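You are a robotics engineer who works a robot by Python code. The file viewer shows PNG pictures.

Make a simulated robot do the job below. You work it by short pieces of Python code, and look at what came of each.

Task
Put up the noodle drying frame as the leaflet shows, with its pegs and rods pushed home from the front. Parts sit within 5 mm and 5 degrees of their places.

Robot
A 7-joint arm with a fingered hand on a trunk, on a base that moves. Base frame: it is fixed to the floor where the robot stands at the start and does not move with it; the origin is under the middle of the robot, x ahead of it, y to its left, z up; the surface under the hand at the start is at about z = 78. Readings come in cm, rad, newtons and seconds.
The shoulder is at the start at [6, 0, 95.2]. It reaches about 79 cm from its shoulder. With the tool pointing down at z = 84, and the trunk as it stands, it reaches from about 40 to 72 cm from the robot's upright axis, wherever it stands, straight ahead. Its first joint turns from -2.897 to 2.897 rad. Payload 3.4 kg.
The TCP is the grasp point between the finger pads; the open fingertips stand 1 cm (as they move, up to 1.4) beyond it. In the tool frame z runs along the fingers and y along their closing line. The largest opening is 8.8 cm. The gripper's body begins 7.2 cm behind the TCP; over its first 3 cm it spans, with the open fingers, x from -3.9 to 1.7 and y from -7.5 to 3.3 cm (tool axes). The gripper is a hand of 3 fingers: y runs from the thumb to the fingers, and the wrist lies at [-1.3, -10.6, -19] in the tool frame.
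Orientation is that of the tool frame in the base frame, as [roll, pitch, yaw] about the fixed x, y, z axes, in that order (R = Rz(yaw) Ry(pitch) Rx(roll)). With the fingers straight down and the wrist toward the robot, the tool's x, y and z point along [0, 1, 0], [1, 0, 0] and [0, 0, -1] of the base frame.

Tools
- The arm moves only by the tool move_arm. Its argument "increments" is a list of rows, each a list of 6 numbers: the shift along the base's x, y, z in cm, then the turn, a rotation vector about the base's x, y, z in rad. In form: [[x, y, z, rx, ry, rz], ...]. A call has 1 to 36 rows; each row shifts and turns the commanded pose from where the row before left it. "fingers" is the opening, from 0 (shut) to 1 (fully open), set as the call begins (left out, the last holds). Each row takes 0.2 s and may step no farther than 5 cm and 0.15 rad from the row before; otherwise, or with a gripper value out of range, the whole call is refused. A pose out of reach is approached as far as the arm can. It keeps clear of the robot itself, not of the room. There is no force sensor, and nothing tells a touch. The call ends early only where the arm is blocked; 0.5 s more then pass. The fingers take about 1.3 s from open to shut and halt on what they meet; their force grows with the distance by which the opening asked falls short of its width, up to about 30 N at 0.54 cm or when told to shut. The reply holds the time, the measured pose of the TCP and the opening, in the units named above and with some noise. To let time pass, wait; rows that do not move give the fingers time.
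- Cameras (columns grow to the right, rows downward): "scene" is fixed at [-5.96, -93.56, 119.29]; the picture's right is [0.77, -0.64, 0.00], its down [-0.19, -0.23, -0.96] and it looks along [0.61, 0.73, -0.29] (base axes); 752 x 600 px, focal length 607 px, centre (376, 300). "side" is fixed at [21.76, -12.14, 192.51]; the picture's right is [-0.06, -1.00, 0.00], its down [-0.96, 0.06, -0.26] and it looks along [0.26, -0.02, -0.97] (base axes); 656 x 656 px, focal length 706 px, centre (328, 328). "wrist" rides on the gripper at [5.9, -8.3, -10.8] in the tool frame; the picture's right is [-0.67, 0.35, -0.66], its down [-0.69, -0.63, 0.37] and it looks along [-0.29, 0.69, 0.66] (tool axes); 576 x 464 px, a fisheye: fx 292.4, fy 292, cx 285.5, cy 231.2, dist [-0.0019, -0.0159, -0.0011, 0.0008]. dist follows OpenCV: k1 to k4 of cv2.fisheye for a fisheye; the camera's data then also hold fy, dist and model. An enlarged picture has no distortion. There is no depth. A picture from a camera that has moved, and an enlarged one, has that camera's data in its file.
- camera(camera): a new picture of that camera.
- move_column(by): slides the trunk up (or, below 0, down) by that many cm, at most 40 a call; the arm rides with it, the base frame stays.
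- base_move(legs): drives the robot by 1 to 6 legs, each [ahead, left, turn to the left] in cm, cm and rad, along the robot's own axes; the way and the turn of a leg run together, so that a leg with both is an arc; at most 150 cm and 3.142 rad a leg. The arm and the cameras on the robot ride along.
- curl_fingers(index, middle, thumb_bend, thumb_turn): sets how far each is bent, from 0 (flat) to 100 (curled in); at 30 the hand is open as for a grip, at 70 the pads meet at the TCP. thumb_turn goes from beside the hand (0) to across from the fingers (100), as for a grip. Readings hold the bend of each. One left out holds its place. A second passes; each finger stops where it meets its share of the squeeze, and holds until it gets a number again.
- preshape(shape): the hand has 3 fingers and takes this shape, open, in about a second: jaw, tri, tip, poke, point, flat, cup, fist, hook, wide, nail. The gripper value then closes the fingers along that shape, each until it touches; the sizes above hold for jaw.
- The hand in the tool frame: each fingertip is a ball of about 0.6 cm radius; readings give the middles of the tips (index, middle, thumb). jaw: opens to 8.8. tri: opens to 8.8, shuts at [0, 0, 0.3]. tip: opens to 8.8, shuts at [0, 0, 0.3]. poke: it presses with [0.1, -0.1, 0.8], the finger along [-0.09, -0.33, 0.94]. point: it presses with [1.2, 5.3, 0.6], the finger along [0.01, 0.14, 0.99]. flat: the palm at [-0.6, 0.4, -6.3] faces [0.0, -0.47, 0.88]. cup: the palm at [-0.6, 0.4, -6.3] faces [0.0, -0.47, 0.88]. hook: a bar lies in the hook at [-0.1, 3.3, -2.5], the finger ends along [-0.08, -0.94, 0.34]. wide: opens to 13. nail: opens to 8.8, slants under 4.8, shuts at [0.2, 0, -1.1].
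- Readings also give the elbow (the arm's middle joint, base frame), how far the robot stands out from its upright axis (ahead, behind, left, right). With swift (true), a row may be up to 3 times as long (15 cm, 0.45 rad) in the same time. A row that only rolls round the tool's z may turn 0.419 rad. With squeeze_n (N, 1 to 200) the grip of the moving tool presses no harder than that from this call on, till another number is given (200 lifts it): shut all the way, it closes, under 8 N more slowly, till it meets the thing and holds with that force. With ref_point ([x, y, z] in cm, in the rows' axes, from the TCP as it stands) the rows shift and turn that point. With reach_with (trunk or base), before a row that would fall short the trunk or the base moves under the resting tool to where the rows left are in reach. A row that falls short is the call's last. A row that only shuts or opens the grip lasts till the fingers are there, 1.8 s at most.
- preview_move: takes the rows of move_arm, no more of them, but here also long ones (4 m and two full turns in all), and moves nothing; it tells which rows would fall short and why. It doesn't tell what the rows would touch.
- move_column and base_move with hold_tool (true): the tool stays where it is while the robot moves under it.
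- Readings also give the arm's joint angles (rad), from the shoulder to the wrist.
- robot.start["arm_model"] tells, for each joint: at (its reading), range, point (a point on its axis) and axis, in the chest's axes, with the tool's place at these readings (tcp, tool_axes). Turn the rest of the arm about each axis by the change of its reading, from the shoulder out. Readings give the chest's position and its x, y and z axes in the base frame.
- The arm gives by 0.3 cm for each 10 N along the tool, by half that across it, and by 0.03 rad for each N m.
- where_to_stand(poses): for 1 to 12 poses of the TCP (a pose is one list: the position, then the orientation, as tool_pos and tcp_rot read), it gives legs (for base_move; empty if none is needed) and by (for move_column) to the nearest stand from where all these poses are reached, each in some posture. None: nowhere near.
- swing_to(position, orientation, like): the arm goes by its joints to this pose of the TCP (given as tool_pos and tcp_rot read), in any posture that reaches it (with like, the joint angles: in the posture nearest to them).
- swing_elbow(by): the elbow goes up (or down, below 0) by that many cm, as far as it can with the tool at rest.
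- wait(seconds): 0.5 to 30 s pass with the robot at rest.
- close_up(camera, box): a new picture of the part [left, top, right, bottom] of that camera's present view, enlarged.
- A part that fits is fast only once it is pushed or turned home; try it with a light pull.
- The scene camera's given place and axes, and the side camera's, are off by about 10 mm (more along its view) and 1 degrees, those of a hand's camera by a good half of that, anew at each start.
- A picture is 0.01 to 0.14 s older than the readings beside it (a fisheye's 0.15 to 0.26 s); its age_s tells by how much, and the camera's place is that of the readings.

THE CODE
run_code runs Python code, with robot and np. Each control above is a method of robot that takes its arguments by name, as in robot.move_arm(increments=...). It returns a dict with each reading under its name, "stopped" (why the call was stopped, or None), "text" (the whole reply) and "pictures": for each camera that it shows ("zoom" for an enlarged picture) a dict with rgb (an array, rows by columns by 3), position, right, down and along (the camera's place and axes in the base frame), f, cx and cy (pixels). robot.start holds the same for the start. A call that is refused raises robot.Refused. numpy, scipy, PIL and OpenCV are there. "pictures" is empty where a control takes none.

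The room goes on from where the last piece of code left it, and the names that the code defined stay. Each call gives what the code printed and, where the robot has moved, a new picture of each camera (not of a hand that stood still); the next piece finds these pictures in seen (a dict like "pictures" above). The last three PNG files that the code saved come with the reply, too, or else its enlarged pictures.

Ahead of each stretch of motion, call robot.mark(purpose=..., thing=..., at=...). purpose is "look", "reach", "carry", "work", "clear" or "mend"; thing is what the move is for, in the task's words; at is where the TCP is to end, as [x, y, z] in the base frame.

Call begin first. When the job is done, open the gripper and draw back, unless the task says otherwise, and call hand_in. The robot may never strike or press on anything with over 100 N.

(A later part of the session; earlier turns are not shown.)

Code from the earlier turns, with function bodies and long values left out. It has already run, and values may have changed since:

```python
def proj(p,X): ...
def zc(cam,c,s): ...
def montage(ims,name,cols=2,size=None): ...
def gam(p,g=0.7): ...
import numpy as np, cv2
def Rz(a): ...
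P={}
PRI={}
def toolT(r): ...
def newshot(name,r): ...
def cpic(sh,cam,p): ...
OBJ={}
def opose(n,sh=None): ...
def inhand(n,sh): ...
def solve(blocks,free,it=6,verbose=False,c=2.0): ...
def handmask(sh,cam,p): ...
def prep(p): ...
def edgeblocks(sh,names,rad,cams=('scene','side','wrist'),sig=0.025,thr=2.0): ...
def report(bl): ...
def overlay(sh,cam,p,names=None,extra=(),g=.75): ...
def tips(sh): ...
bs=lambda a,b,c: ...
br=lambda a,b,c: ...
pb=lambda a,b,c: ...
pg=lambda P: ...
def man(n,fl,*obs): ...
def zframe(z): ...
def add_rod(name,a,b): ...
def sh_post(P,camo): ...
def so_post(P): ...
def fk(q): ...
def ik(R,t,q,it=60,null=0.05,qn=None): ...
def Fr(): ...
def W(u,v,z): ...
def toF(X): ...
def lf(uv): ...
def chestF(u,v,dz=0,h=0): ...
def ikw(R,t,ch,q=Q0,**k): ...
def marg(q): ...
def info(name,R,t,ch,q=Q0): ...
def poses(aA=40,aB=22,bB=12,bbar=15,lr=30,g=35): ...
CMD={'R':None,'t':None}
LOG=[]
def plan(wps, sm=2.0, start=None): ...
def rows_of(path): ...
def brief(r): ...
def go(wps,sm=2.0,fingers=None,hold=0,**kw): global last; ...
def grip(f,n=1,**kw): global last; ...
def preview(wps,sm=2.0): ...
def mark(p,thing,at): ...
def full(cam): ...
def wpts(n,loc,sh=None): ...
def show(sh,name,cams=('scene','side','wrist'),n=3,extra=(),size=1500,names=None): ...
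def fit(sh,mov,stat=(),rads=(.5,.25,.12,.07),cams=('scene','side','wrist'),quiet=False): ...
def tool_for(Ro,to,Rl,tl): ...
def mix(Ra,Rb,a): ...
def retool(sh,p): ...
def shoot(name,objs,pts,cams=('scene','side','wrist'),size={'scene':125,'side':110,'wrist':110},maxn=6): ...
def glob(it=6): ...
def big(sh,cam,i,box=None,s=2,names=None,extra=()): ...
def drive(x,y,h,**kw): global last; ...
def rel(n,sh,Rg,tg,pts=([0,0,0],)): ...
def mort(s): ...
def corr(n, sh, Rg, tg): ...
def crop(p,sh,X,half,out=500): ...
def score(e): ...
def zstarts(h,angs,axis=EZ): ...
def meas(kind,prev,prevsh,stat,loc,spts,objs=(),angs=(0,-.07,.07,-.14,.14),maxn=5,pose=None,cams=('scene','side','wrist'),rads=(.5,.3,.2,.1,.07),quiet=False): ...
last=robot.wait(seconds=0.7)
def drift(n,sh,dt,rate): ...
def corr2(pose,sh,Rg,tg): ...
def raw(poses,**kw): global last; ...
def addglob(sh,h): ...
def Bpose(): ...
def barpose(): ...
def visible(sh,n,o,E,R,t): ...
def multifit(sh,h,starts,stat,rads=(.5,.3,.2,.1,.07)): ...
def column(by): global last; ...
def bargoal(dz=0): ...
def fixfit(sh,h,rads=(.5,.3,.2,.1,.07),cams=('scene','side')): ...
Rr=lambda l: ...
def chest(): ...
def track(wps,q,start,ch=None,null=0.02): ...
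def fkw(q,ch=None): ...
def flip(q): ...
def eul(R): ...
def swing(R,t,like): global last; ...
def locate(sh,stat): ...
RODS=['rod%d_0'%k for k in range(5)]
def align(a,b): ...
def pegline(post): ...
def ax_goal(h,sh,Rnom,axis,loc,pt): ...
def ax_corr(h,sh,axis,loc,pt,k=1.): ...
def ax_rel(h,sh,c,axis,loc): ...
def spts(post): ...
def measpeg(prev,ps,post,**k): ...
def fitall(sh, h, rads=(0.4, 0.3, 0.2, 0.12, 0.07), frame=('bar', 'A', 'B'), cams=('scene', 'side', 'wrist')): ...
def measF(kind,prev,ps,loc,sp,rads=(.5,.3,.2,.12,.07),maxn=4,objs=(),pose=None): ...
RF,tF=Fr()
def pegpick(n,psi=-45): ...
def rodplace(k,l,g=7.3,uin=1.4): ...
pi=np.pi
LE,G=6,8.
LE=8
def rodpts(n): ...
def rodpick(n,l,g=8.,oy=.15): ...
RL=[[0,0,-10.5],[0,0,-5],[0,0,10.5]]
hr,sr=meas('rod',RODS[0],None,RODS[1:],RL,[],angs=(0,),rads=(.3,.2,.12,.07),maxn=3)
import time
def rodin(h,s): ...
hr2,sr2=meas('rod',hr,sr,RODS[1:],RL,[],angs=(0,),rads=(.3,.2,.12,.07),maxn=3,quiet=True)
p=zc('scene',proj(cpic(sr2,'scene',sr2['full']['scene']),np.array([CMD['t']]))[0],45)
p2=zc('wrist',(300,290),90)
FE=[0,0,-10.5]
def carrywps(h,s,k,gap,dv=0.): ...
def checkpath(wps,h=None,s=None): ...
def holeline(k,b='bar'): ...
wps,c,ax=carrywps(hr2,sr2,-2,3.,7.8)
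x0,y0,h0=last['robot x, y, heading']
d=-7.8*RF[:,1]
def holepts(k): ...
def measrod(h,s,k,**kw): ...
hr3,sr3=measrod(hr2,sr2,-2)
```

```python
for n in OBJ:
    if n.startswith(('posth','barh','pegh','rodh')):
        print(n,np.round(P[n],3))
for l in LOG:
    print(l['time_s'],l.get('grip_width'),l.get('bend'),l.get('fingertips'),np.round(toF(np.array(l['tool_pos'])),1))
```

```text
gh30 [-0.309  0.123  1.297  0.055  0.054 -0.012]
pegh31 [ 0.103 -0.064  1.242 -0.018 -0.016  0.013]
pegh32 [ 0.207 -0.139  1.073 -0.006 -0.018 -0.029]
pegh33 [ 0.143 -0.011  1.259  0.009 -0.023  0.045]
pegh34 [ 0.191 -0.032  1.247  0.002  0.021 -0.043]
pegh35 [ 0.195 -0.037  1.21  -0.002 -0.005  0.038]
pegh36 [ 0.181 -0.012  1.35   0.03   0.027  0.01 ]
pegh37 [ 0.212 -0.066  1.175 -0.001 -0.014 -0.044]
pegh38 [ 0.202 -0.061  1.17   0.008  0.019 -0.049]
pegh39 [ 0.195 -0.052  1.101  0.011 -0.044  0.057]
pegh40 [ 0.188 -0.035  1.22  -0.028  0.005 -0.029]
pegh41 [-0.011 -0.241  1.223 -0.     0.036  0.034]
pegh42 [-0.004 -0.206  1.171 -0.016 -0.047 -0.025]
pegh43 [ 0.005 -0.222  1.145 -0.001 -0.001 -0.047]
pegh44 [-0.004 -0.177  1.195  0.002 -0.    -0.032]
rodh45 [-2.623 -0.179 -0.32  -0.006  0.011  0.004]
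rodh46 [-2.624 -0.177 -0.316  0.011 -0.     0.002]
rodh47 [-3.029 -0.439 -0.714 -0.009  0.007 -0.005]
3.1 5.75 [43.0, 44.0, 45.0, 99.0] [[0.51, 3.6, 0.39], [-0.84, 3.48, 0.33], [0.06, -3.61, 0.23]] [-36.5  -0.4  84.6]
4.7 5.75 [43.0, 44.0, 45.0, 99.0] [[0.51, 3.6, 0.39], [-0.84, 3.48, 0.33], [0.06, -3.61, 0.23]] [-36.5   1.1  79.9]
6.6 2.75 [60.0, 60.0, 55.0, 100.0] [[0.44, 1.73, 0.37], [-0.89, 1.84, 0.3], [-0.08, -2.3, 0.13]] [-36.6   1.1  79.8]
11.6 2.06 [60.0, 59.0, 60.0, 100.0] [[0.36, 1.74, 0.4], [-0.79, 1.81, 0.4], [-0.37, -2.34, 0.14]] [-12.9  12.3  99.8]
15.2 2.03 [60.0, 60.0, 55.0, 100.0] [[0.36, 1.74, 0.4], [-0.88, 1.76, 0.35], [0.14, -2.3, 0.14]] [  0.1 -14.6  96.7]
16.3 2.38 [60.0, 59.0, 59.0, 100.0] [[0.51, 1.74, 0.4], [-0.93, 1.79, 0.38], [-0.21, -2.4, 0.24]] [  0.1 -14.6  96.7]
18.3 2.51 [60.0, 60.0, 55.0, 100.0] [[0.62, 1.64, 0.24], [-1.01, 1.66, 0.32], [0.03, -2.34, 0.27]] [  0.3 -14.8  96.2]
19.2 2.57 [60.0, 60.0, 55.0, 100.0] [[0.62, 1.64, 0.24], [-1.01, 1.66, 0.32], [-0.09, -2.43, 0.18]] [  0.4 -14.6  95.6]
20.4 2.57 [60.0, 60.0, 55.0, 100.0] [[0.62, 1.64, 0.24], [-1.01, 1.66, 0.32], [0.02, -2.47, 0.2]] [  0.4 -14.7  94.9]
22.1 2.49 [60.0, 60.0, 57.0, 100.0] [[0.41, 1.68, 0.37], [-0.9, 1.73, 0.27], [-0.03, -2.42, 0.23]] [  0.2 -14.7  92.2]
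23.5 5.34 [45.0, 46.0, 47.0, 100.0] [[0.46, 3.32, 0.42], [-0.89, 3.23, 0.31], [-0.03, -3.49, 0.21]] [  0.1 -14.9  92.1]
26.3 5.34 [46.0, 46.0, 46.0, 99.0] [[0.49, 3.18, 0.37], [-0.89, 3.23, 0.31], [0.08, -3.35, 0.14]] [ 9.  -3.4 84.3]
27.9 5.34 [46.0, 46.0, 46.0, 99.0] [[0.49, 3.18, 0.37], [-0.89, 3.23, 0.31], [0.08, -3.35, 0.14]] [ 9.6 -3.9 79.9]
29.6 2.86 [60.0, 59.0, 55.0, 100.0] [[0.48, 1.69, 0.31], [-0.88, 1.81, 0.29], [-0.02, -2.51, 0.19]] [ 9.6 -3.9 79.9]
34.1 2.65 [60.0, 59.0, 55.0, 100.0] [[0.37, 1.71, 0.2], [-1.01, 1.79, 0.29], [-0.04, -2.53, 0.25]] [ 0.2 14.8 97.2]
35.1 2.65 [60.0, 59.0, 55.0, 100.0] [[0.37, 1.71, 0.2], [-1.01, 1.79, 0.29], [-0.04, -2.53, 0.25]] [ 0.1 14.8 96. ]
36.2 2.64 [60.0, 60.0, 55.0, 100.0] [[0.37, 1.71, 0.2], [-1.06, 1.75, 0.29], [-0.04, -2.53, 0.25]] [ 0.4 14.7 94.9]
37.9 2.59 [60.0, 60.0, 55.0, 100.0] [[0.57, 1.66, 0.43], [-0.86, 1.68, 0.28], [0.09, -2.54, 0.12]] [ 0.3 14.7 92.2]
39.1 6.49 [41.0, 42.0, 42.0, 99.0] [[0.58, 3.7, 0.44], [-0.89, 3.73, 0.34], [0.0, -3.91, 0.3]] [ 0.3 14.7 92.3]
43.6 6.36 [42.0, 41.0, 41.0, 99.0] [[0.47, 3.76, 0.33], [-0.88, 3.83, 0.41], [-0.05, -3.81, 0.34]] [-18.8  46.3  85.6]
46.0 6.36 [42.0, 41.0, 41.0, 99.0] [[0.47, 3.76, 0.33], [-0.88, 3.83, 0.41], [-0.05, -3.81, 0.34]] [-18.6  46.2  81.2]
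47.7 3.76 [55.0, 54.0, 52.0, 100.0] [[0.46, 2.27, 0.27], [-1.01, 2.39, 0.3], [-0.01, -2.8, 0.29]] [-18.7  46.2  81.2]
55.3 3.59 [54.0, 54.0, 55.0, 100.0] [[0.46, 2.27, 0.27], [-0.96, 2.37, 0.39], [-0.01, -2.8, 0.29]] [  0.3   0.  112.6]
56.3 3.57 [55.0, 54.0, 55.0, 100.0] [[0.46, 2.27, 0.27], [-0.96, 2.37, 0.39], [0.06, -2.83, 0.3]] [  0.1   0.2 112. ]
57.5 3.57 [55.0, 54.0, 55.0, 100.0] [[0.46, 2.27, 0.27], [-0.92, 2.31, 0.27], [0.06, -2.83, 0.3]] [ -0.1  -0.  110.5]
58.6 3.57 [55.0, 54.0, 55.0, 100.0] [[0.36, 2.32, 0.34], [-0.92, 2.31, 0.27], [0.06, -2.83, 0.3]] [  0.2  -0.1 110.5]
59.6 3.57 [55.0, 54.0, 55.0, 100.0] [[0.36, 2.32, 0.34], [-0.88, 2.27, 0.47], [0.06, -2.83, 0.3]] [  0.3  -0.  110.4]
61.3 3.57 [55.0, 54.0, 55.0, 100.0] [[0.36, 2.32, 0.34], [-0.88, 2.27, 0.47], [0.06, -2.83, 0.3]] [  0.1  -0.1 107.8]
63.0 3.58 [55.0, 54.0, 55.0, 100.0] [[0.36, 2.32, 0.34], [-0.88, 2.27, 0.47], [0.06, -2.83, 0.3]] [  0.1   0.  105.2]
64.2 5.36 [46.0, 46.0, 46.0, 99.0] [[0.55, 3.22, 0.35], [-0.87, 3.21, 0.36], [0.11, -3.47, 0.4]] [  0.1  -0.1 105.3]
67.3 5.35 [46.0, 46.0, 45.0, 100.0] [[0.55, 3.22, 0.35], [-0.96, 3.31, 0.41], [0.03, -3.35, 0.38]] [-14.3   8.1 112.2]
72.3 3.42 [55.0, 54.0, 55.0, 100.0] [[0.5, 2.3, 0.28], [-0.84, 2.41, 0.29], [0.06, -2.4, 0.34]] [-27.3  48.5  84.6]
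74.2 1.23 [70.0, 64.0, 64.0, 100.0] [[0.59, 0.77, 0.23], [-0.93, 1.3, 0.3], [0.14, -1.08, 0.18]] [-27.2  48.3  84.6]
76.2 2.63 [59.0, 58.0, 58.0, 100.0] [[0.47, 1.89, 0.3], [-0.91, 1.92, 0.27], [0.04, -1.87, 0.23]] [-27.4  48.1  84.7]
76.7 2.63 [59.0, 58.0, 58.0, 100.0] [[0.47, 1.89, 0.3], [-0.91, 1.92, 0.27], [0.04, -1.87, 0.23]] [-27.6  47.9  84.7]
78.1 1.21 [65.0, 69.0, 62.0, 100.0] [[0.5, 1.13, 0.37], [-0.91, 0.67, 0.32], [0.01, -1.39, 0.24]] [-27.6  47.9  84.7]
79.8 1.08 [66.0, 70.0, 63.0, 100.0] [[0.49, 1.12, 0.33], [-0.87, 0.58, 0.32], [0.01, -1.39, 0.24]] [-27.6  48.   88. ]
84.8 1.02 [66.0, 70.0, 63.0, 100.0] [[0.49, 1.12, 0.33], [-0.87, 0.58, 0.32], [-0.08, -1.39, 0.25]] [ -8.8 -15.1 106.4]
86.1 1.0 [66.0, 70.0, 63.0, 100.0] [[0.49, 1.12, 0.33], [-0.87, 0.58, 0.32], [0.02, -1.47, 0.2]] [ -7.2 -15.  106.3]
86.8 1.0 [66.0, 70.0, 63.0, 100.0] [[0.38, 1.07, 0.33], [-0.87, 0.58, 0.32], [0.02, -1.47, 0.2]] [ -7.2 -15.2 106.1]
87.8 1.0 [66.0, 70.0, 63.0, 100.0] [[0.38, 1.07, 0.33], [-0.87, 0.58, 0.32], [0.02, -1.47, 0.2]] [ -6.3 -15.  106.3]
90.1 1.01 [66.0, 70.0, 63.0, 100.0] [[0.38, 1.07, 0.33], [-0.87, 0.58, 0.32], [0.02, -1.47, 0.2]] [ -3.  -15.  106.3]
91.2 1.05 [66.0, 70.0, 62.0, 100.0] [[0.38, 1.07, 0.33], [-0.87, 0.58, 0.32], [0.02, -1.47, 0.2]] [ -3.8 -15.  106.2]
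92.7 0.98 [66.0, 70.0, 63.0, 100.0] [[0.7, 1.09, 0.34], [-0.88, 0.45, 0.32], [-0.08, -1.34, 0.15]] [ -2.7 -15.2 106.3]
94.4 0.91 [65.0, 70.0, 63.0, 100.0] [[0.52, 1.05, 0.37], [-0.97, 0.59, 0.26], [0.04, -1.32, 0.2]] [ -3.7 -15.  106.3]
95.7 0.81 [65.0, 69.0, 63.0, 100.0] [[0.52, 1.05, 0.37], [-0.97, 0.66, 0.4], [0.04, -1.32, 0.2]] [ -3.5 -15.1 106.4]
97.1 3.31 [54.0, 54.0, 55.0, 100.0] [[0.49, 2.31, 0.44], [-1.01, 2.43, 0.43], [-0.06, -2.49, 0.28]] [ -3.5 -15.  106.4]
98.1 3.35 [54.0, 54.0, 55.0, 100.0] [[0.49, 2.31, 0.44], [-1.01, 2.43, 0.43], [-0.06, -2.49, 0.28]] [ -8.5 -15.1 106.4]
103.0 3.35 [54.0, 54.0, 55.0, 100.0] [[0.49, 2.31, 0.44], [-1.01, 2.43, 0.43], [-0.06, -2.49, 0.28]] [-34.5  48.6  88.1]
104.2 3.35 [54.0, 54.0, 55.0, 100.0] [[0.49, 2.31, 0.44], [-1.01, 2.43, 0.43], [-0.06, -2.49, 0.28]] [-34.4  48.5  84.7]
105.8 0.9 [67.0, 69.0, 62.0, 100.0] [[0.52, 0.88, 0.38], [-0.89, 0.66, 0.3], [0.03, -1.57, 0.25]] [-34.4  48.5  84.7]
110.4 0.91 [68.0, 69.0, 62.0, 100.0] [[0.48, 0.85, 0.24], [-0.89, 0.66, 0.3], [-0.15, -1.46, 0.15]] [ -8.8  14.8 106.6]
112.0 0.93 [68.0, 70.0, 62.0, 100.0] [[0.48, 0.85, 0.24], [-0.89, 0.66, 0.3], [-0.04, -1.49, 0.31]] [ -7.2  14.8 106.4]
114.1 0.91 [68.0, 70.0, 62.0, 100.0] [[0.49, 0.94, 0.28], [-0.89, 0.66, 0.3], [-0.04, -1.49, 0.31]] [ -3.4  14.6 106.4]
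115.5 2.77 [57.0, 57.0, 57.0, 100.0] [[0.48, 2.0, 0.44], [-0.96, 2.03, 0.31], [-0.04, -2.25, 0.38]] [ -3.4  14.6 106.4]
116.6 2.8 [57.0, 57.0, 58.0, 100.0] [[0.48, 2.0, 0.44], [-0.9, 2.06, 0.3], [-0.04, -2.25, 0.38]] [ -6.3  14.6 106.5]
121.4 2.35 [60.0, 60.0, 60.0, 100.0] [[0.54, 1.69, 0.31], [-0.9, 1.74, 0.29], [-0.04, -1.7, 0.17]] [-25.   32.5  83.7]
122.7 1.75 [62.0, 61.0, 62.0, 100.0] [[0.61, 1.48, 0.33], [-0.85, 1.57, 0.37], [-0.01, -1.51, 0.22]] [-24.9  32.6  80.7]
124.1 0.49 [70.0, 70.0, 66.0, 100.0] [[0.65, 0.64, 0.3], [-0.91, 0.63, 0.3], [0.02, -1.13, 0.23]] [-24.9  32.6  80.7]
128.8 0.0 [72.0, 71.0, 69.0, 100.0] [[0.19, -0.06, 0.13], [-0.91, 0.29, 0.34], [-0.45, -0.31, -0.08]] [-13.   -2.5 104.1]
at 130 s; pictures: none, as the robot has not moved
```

```python
for n in OBJ:
    if n.startswith(('posth','barh')):
        print(n,np.round(P[n],3))
ps=full('scene');
tcp=toolT(last)[1]
uv=proj(cpic(sr3,'scene',ps),np.array([tcp+[0,0,2]]))[0]
a=zc('scene',uv,60);b=zc('side',(414,294),130);c_=zc('scene',(430,382),140);d_=zc('wrist',(320,280),130)
montage([gam(a),gam(b),gam(c_),gam(d_)],'a.png',cols=2,size=1500)
```

```text
posth5 [ 8.152  0.348  6.962 -0.01   0.023  0.079]
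posth6 [ 7.862 -0.901  6.727  0.011  0.005 -0.138]
posth7 [ 8.039 -0.74   6.641 -0.003  0.013  0.019]
posth8 [ 8.07  -0.266  6.747 -0.003 -0.014  0.06 ]
posth9 [ 8.002 -0.284  6.692 -0.001  0.004 -0.005]
posth10 [ 8.023 -0.271  6.789  0.002 -0.007  0.005]
posth11 [ 7.919 -0.284  6.726  0.011  0.002  0.007]
posth13 [-9.457 -0.422  4.032  0.016  0.    -0.003]
posth14 [-9.47  -0.581  4.226 -0.045  0.019  0.034]
posth15 [-9.447 -0.483  4.228  0.003 -0.    -0.005]
posth16 [-9.462 -0.603  4.202 -0.005 -0.002  0.015]
posth17 [-9.386 -0.528  4.2   -0.015 -0.003  0.001]
barh19 [-0.12  -0.355  3.137  0.001  0.002 -0.001]
barh20 [-0.177 -0.345  3.182 -0.005 -0.015 -0.003]
barh21 [-0.064 -0.33   3.228 -0.008  0.02   0.005]
barh22 [-0.032 -0.324  3.237 -0.004  0.009  0.016]
barh23 [-0.198 -0.276  3.359  0.007 -0.055  0.006]
barh24 [-0.124 -0.326  3.229 -0.002  0.03  -0.001]
barh25 [ 0.027 -0.326  3.235  0.     0.033 -0.004]
barh26 [ 0.016 -0.321  3.236  0.003 -0.015 -0.008]
barh27 [-0.004 -0.32   3.212 -0.001  0.    -0.003]
at 130 s; pictures: a.png
```

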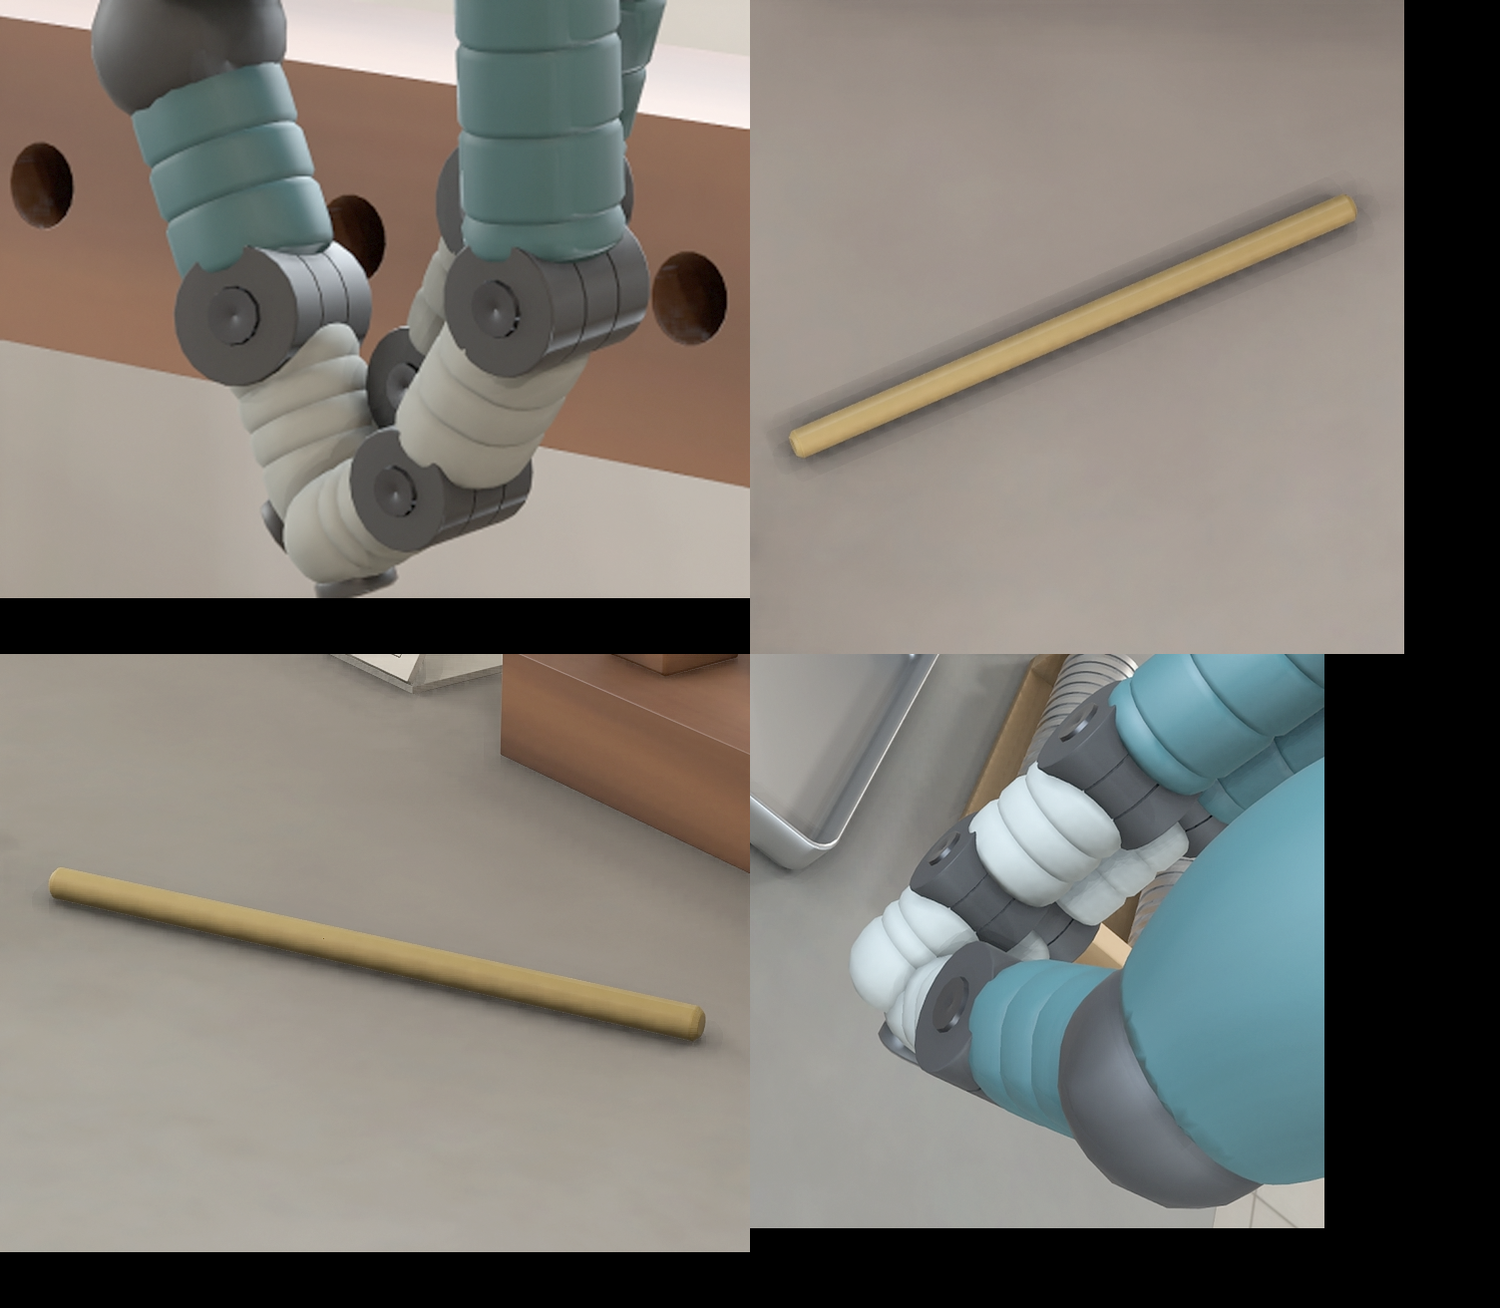

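```python
sh=newshot('tb',last);sh['full']={'wrist':full('wrist')}
ps=full('side');pc=full('scene')
def hit(p,cam,uv,z):
    cp=cpic(sr3,cam,p)
    from scipy.optimize import least_squares
    r=least_squares(lambda x:proj(cp,np.array([[x[0],x[1],z]]))[0]-uv,[55,-25]);return np.r_[r.x,z]
a=hit(ps,'side',(358,317.5),78.45);b=hit(ps,'side',(469.5,270.3),78.45);print(toF(a),toF(b),np.linalg.norm(a-b))
add_rod('rodT',a,b)
st=shoot('tb',['rodT']+RODS[1:],wpts('rodT',[[0,0,z] for z in(-10.5,0,10.5)])+rodpts(RODS[2]),maxn=4)
for rad in(.4,.2,.1,.06):
    e=edgeblocks(st,['rodT'],rad,cams=('scene','side'));solve(e,['rodT'],c=rad/.04)
report(e);R,t=opose('rodT');print(toF(t),RF.T@R[:,2],np.degrees(np.arctan2(*(RF.T@R[:,2])[[1,0]])))
report(edgeblocks(st,RODS[1:],.15,cams=('scene','side')))
show(st,'a.png',n=2,cams=('scene','side'))
q=np.array(last['joint angles']);R0,t0=CMD['R'],CMD['t']
ang=np.arctan2(*(RF.T@R[:,2])[[1,0]])
for an in(ang,ang+pi):
    Rk=RF@Rz(an)@Rr(0);print(np.degrees(an))
    Q,err,dq,mg,n=track([(Rk,t+[0,0,6],4,.13),(Rk,t,2,.1)],q,(R0,t0));print(err,dq,mg,n);print(Q[::2].round(2))
```

```text
[-22.981  17.343  78.45 ] [-13.245  -1.311  78.45 ] 21.04203126070181
('tb', 'scene', 'rodT') 66 med|r| mm 0.09 in 0.98
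('tb', 'side', 'rodT') 64 med|r| mm 0.02 in 0.98
[-18.106   8.118  78.468] [ 0.468 -0.883 -0.001] -62.06511458098718
('tb', 'scene', 'rod1_0') 61 med|r| mm 0.96 in 0.26
('tb', 'scene', 'rod2_0') 60 med|r| mm 1.04 in 0.17
('tb', 'scene', 'rod3_0') 62 med|r| mm 1.09 in 0.15
('tb', 'side', 'rod1_0') 48 med|r| mm 0.40 in 0.56
('tb', 'side', 'rod2_0') 46 med|r| mm 0.39 in 0.59
('tb', 'side', 'rod3_0') 50 med|r| mm 0.92 in 0.42
('tb', 'side', 'rod4_0') 37 med|r| mm 1.18 in 0.35
-62.06511458098718
0.013743040630416502 0.14416543292820205 0.0 15
[[-0.15  0.28 -0.27  1.69  2.5  -1.08 -1.36]
 [-0.17  0.34 -0.23  1.68  2.51 -1.15 -1.19]
 [-0.21  0.47 -0.18  1.63  2.6  -1.29 -0.91]
 [-0.22  0.62 -0.11  1.55  2.71 -1.41 -0.66]
 [-0.19  0.77 -0.01  1.45  2.83 -1.49 -0.4 ]
 [-0.11  0.91  0.15  1.36  2.86 -1.51 -0.16]
 [-0.06  1.03  0.24  1.32  2.8  -1.47 -0.08]
 [-0.01  1.09  0.32  1.29  2.72 -1.46 -0.04]]
117.93488541901283
1.5161708216831848e-09 0.689677047786152 0.3573400000000002 22
[[-0.15  0.28 -0.27  1.69  2.5  -1.08 -1.36]
 [-0.14  0.24 -0.23  1.79  2.45 -0.98 -1.38]
 [-0.14  0.17 -0.2   1.96  2.35 -0.78 -1.46]
 [-0.13  0.13 -0.17  2.11  2.25 -0.58 -1.54]
 [-0.13  0.12 -0.16  2.21  2.13 -0.38 -1.6 ]
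 [-0.13  0.14 -0.18  2.29  1.91 -0.18 -1.58]
 [ 0.21  0.19  0.17  2.33  0.92 -0.08 -0.83]
 [ 0.7   0.33  0.67  2.33  0.38 -0.11 -0.62]
 [ 0.82  0.49  0.8   2.3   0.17 -0.1  -0.72]
 [ 0.79  0.64  0.76  2.27  0.07 -0.13 -0.81]
 [ 0.74  0.77  0.69  2.23  0.04 -0.22 -0.84]]
at 130 s; pictures: a.png
```

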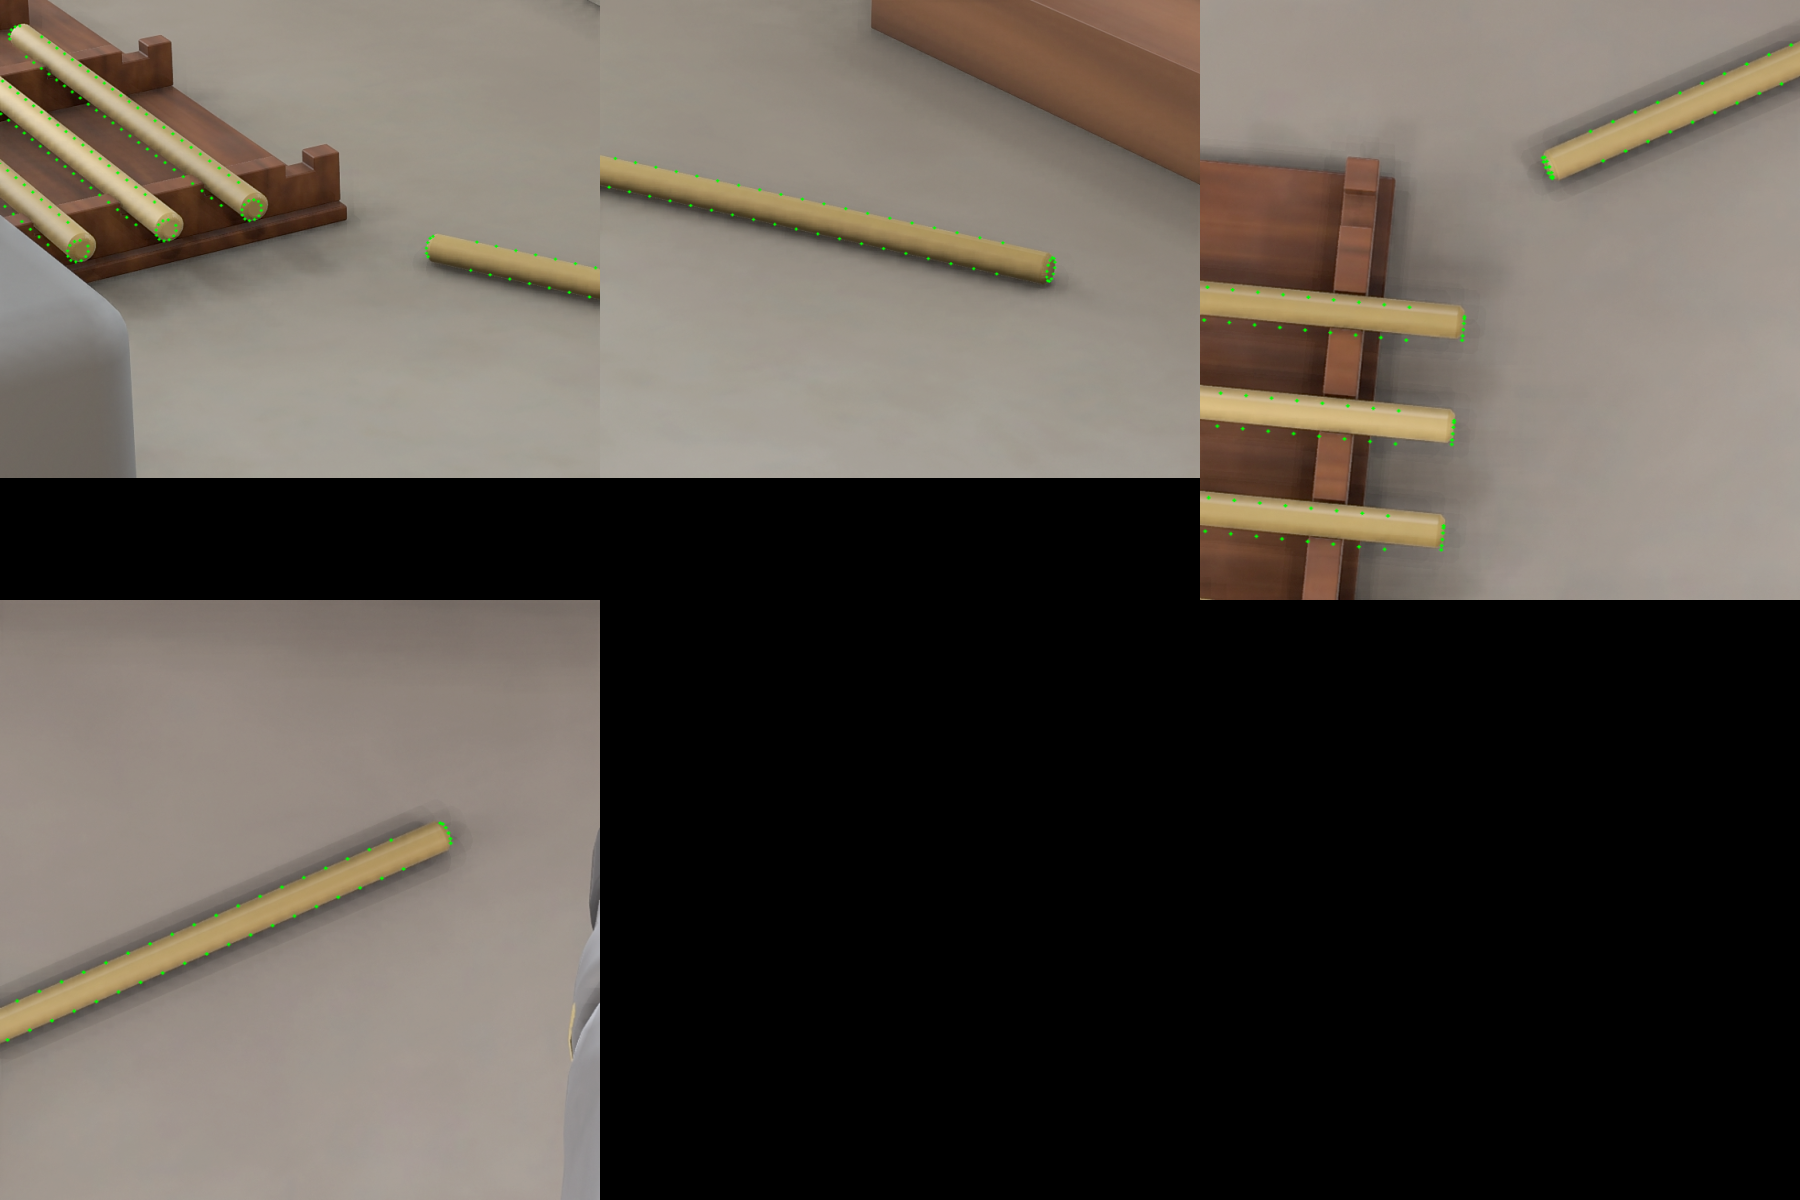

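```python
for n in RODS[1:]:
    PRI[n]=(P[n].copy(),PRI[n][1])
for rad in(.3,.2,.1,.06):
    e=edgeblocks(st,RODS[1:],rad,cams=('scene','side'));solve(e,RODS[1:],c=rad/.04)
report(e)
for n in RODS: R,t=opose(n);print(n,toF(t).round(2),(RF.T@R[:,2]).round(3))
R,t=opose('rodT');Rk=RF@Rz(ang)@Rr(0);tT=t.copy();tT[2]=78.47
wps=[(mix(R0,Rk,.6),W(-22,0,92),4,.13),(Rk,tT+[0,0,5]-1.5*RF[:,0],3.5,.13),(Rk,tT+[0,0,3],1.5,.1)]
checkpath(wps)
for R_,t_ in plan(wps,2,(R0,t0)): print(toF(t_).round(1),'wrist',toF(t_+R_@[-1.3,-10.6,-19]).round(1),'cam',toF(t_+R_@[5.9,-8.3,-10.8]).round(1))
r=preview(wps+[(Rk,tT,1.5,.1)]);print(r['text'] if r else '')
```

```text
('tb', 'scene', 'rod1_0') 61 med|r| mm 0.07 in 0.95
('tb', 'scene', 'rod2_0') 60 med|r| mm 0.05 in 0.98
('tb', 'scene', 'rod3_0') 63 med|r| mm 0.08 in 0.94
('tb', 'side', 'rod1_0') 56 med|r| mm 0.08 in 1.00
('tb', 'side', 'rod2_0') 58 med|r| mm 0.08 in 1.00
('tb', 'side', 'rod3_0') 57 med|r| mm 0.07 in 1.00
('tb', 'side', 'rod4_0') 37 med|r| mm 0.04 in 1.00
rod0_0 [-25.25  30.06  80.46] [-0.033 -0.999 -0.002]
rod1_0 [-28.29  30.18  80.47] [-0.027 -1.    -0.002]
rod2_0 [-31.49  30.27  80.47] [-0.027 -1.    -0.003]
rod3_0 [-34.7   30.36  80.47] [-0.027 -1.    -0.003]
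rod4_0 [-38.03  30.3   81.3 ] [-0.028 -1.    -0.002]
ik err 0.1032 dq 0.15 marg 0.0 14 [-0.03  1.    0.27  1.33  2.78 -1.5  -0.07]
d [43. 43. 42. 42. 41. 41. 40. 41. 43. 45. 47. 48. 49. 49.]
[-13.  -10.2 103.9] wrist [-16.8   0.4 122.6] cam [ -8.6  -1.8 115.4]
[-13.4  -9.7 103.3] wrist [-16.8   1.  122. ] cam [ -8.7  -1.5 114.8]
[-14.6  -8.3 101.7] wrist [-16.9   2.5 120.5] cam [ -9.1  -0.7 113.2]
[-16.3  -6.5  99.6] wrist [-17.    4.4 118.5] cam [ -9.7   0.4 111. ]
[-17.9  -4.6  97.4] wrist [-17.1   6.1 116.4] cam [-10.5   1.3 108.8]
[-19.6  -2.8  95.2] wrist [-17.3   7.6 114.3] cam [-11.3   2.2 106.6]
[-21.   -0.9  93. ] wrist [-17.3   9.  112.1] cam [-12.1   2.9 104.3]
[-21.5   1.2  90.8] wrist [-16.4  10.4 109.9] cam [-12.1   3.8 102. ]
[-21.    3.3  88.5] wrist [-14.7  11.7 107.6] cam [-11.2   4.7  99.6]
[-20.4   5.5  86.2] wrist [-12.9  12.9 105.3] cam [-10.4   5.7  97.2]
[-19.7   7.3  84.1] wrist [-11.3  13.8 103.2] cam [-9.6  6.4 95. ]
[-18.9   8.1  82.6] wrist [-10.2  14.2 101.6] cam [-8.8  6.8 93.4]
[-18.3   8.1  81.8] wrist [ -9.6  14.2 100.8] cam [-8.2  6.8 92.6]
[-18.1   8.1  81.5] wrist [ -9.4  14.2 100.5] cam [-8.   6.8 92.3]
15 rows
every row is in reach
fingertips at the last pose, as now bent (base frame): [[56.3, -29.5, 78.5], [55.5, -28.6, 78.3], [56.2, -28.8, 78.6]]
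at 130 s; pictures: scene, wrist, side
```

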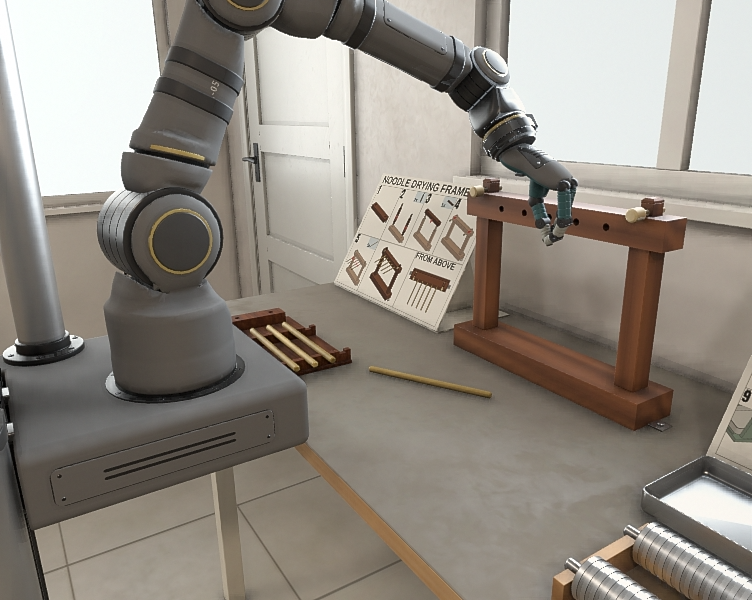

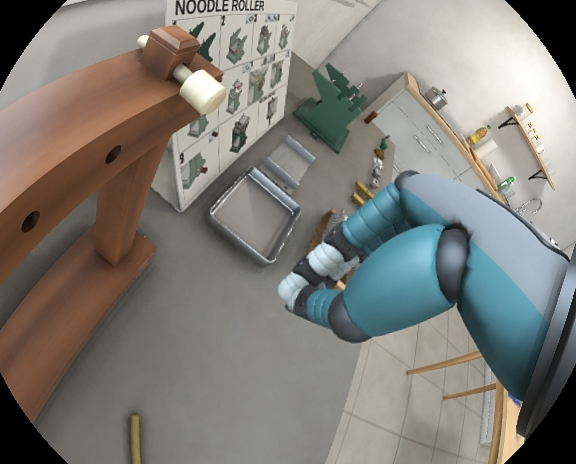

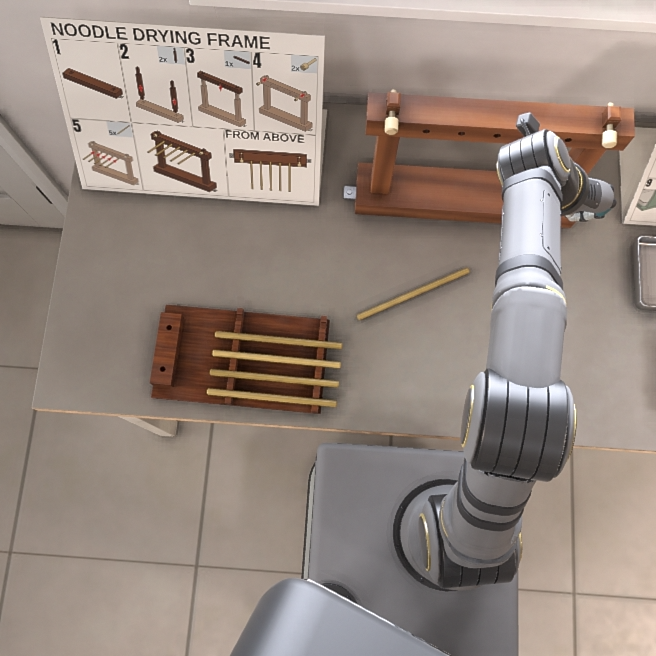

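```python
P['rod4_0'][:3]=opose('rod3_0')[1]+(opose('rod3_0')[1]-opose('rod2_0')[1]);PRI['rod4_0']=(P['rod4_0'].copy(),np.array([.3,.3,.02,.03,.03]))
mark('mend','fallen first rod',tT)
last=robot.preshape(shape='nail');print(last['fingertips'],last['bend'],last['grip_width'])
go(wps,fingers=.23,hold=2)
print(last['fingertips'],last['bend'],last['grip_width'])
sh=shoot('t1',['rodT'],wpts('rodT',[[0,0,z] for z in(0,5,10.5)]),maxn=3);off=locate(sh,['rodT']);st1=sh
def handpics(sh,name='b.png'):
    tcp=toolT(last)[1];uv=proj(cpic(sh,'scene',sh['full']['scene']),np.array([tcp+[0,0,1]]))[0]
    a=zc('scene',uv,48);b=zc('wrist',(305,285),130)
    ims=[]
    for cam,p in(('scene',a),('wrist',b)):
        ims.append(overlay(sh,cam,p,extra=tips(sh)))
    montage(ims,name,cols=2,size=1500)
show(sh,'a.png',n=1,extra=tips(sh));handpics(sh)
```

```text
[[-0.01, 4.68, 0.37], [-0.79, -0.3, -3.75], [-0.02, -4.63, 0.22]] [32.0, 92.0, 33.0, 98.0] 8.06
t 134.5 stopped None | tcpF [-18.09   8.05  81.64] err [ 0.   -0.07  0.17] [-0.002 -0.     0.002] grip 2.11 | q [-0.063, 0.983, 0.227, 1.344, 2.813, -1.485, -0.093] chest [11.18, -28.03, 107.23]
[[0.19, 1.66, -1.1], [-0.79, -0.3, -3.86], [0.23, -1.71, -1.16]] [71.0, 93.0, 50.0, 100.0] 2.11
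('t1', 'wrist', 'rodT') 32 med|r| mm 0.03 in 1.00
T [ 0.156 -0.03  -0.115 -0.001 -0.001 -0.001] cmd-tool [-0.041  0.111 -0.13 ] [ 0.002  0.001 -0.   ]
at 135 s; pictures: scene, wrist, side, a.png, b.png
```

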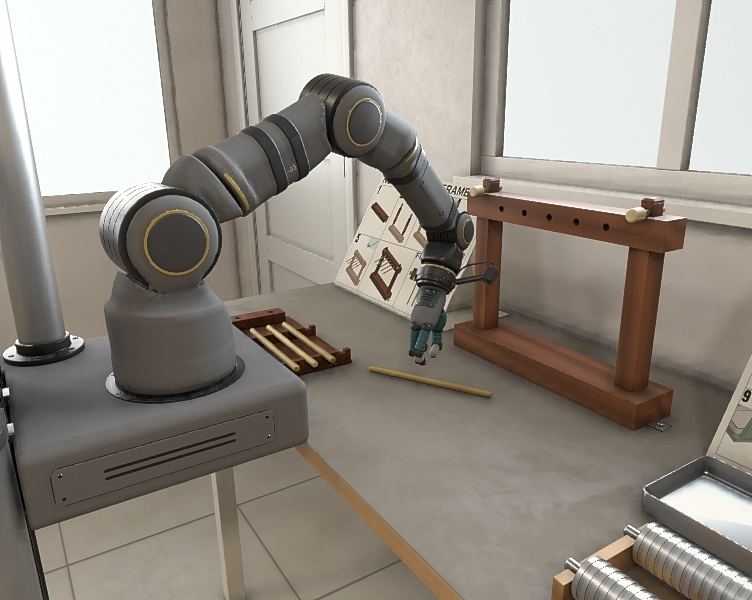

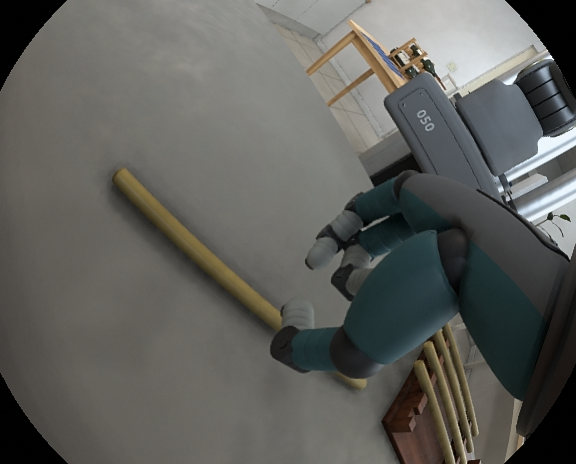

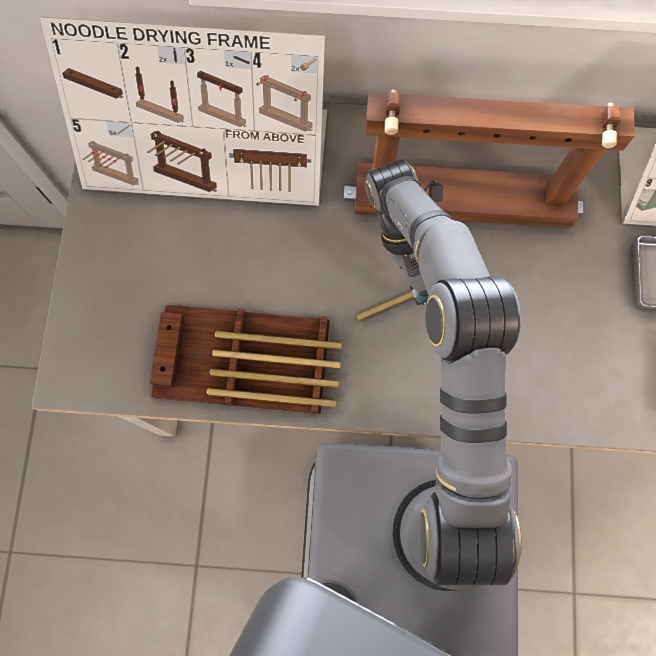

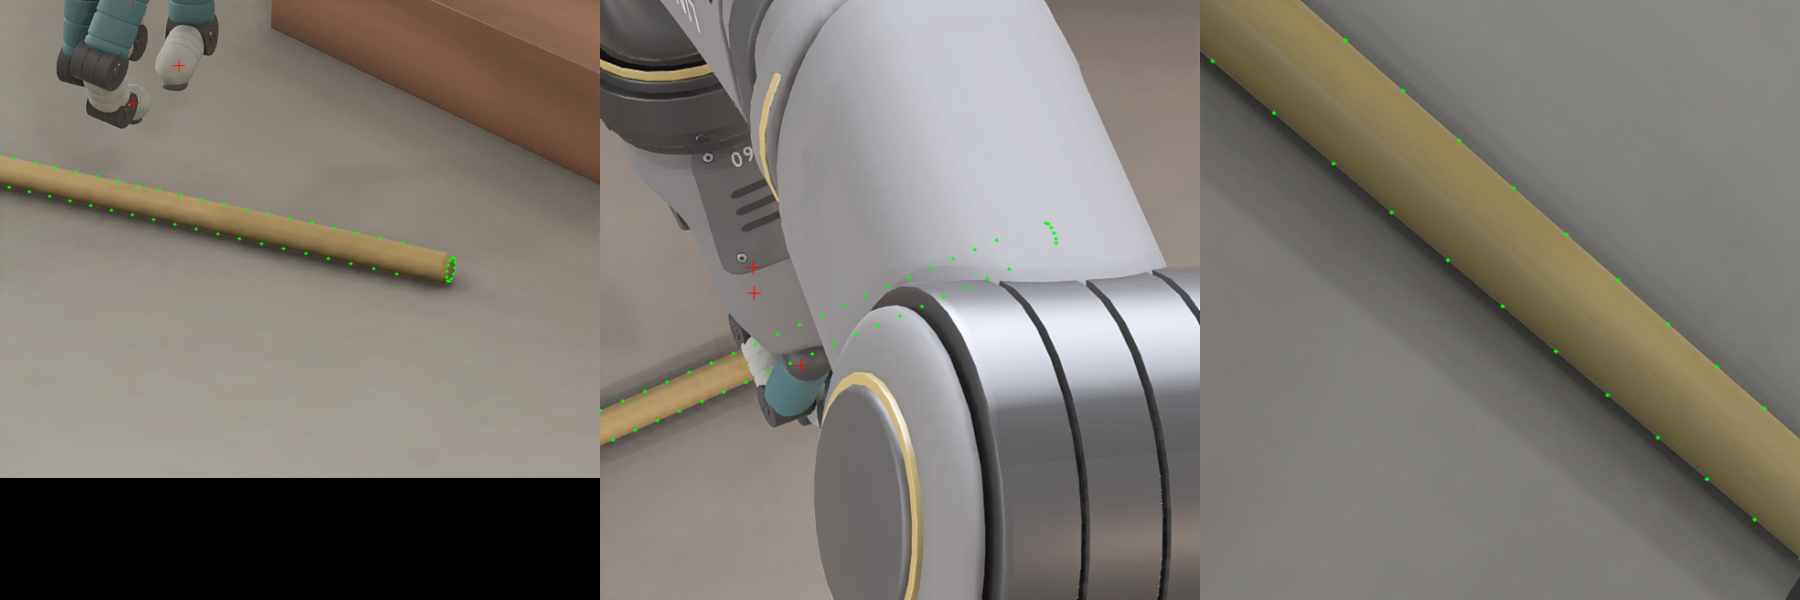

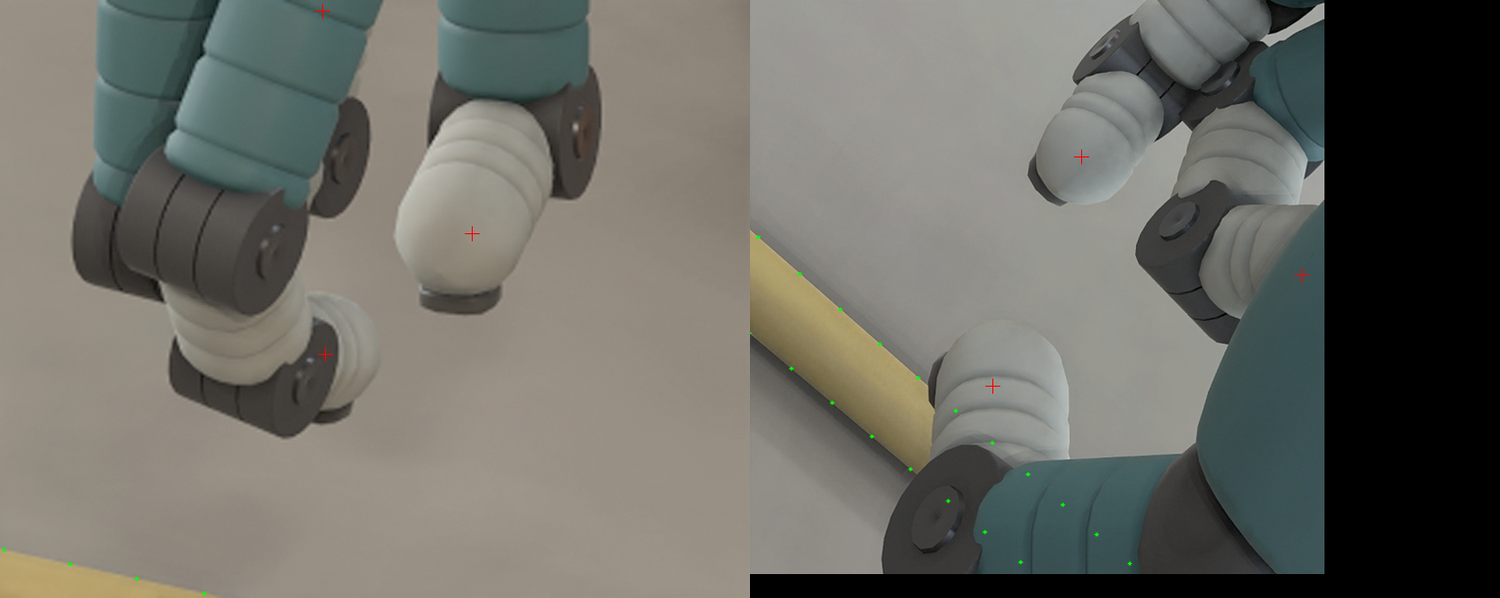

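```python
tg=np.r_[tT[:2],77.48]-Rk@[.2,-.03,0]+off
go([(Rk,tg+[0,0,1],1.5,.1),(Rk,tg,.6,.1)],sm=1.,hold=1)
grip(0,n=2,squeeze_n=5)
RL=[[0,0,10.5],[0,0,5],[0,0,0],[0,0,-10.5]]
h1,s1=meas('rod','rodT',None,[],RL,[],angs=(0,),rads=(.3,.2,.12,.07),maxn=3);rodin(h1,s1)
R,t=opose(h1,s1);print([toF(t+z*R[:,2]).round(2) for z in(-10.5,0,10.5)])
show(s1,'a.png',n=2,extra=tips(s1));handpics(s1)
```

```text
t 136.5 stopped None | tcpF [-18.25   8.14  77.74] err [ 0.   -0.25  0.39] [-0.002 -0.     0.002] grip 2.11 | q [0.04, 1.126, 0.396, 1.297, 2.648, -1.461, 0.009] chest [11.24, -28.06, 107.23]
t 138.1 stopped None | tcpF [-18.25   8.19  77.74] err [ 0.   -0.2   0.39] [-0.002 -0.     0.002] grip 0.54 | q [0.04, 1.127, 0.398, 1.297, 2.648, -1.461, 0.01] chest [11.24, -28.06, 107.23]
tips [[0.33, 0.59, -1.11], [-0.9, -0.33, -4.47], [0.18, -1.2, -1.21]] bend [75.0, 97.0, 50.0, 100.0]
('48', 'scene', 'rodh48') 61 med|r| mm 0.07 in 1.00
('48', 'side', 'rodh48') 35 med|r| mm 0.05 in 0.89
('48', 'wrist', 'rodh48') 37 med|r| mm 0.04 in 1.00
score 126 T [ 0.085 -0.055 -0.177  0.001  0.     0.001]
rod at x=0 [ 0.    -0.148 -0.955] axis [ 0.999 -0.034 -0.002] front end [-10.275   0.198  -0.932]
[array([-23.16,  17.29,  78.46]), array([-17.93,   8.19,  78.49]), array([-12.7 ,  -0.92,  78.53])]
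at 138 s; pictures: scene, wrist, side, a.png, b.png
```

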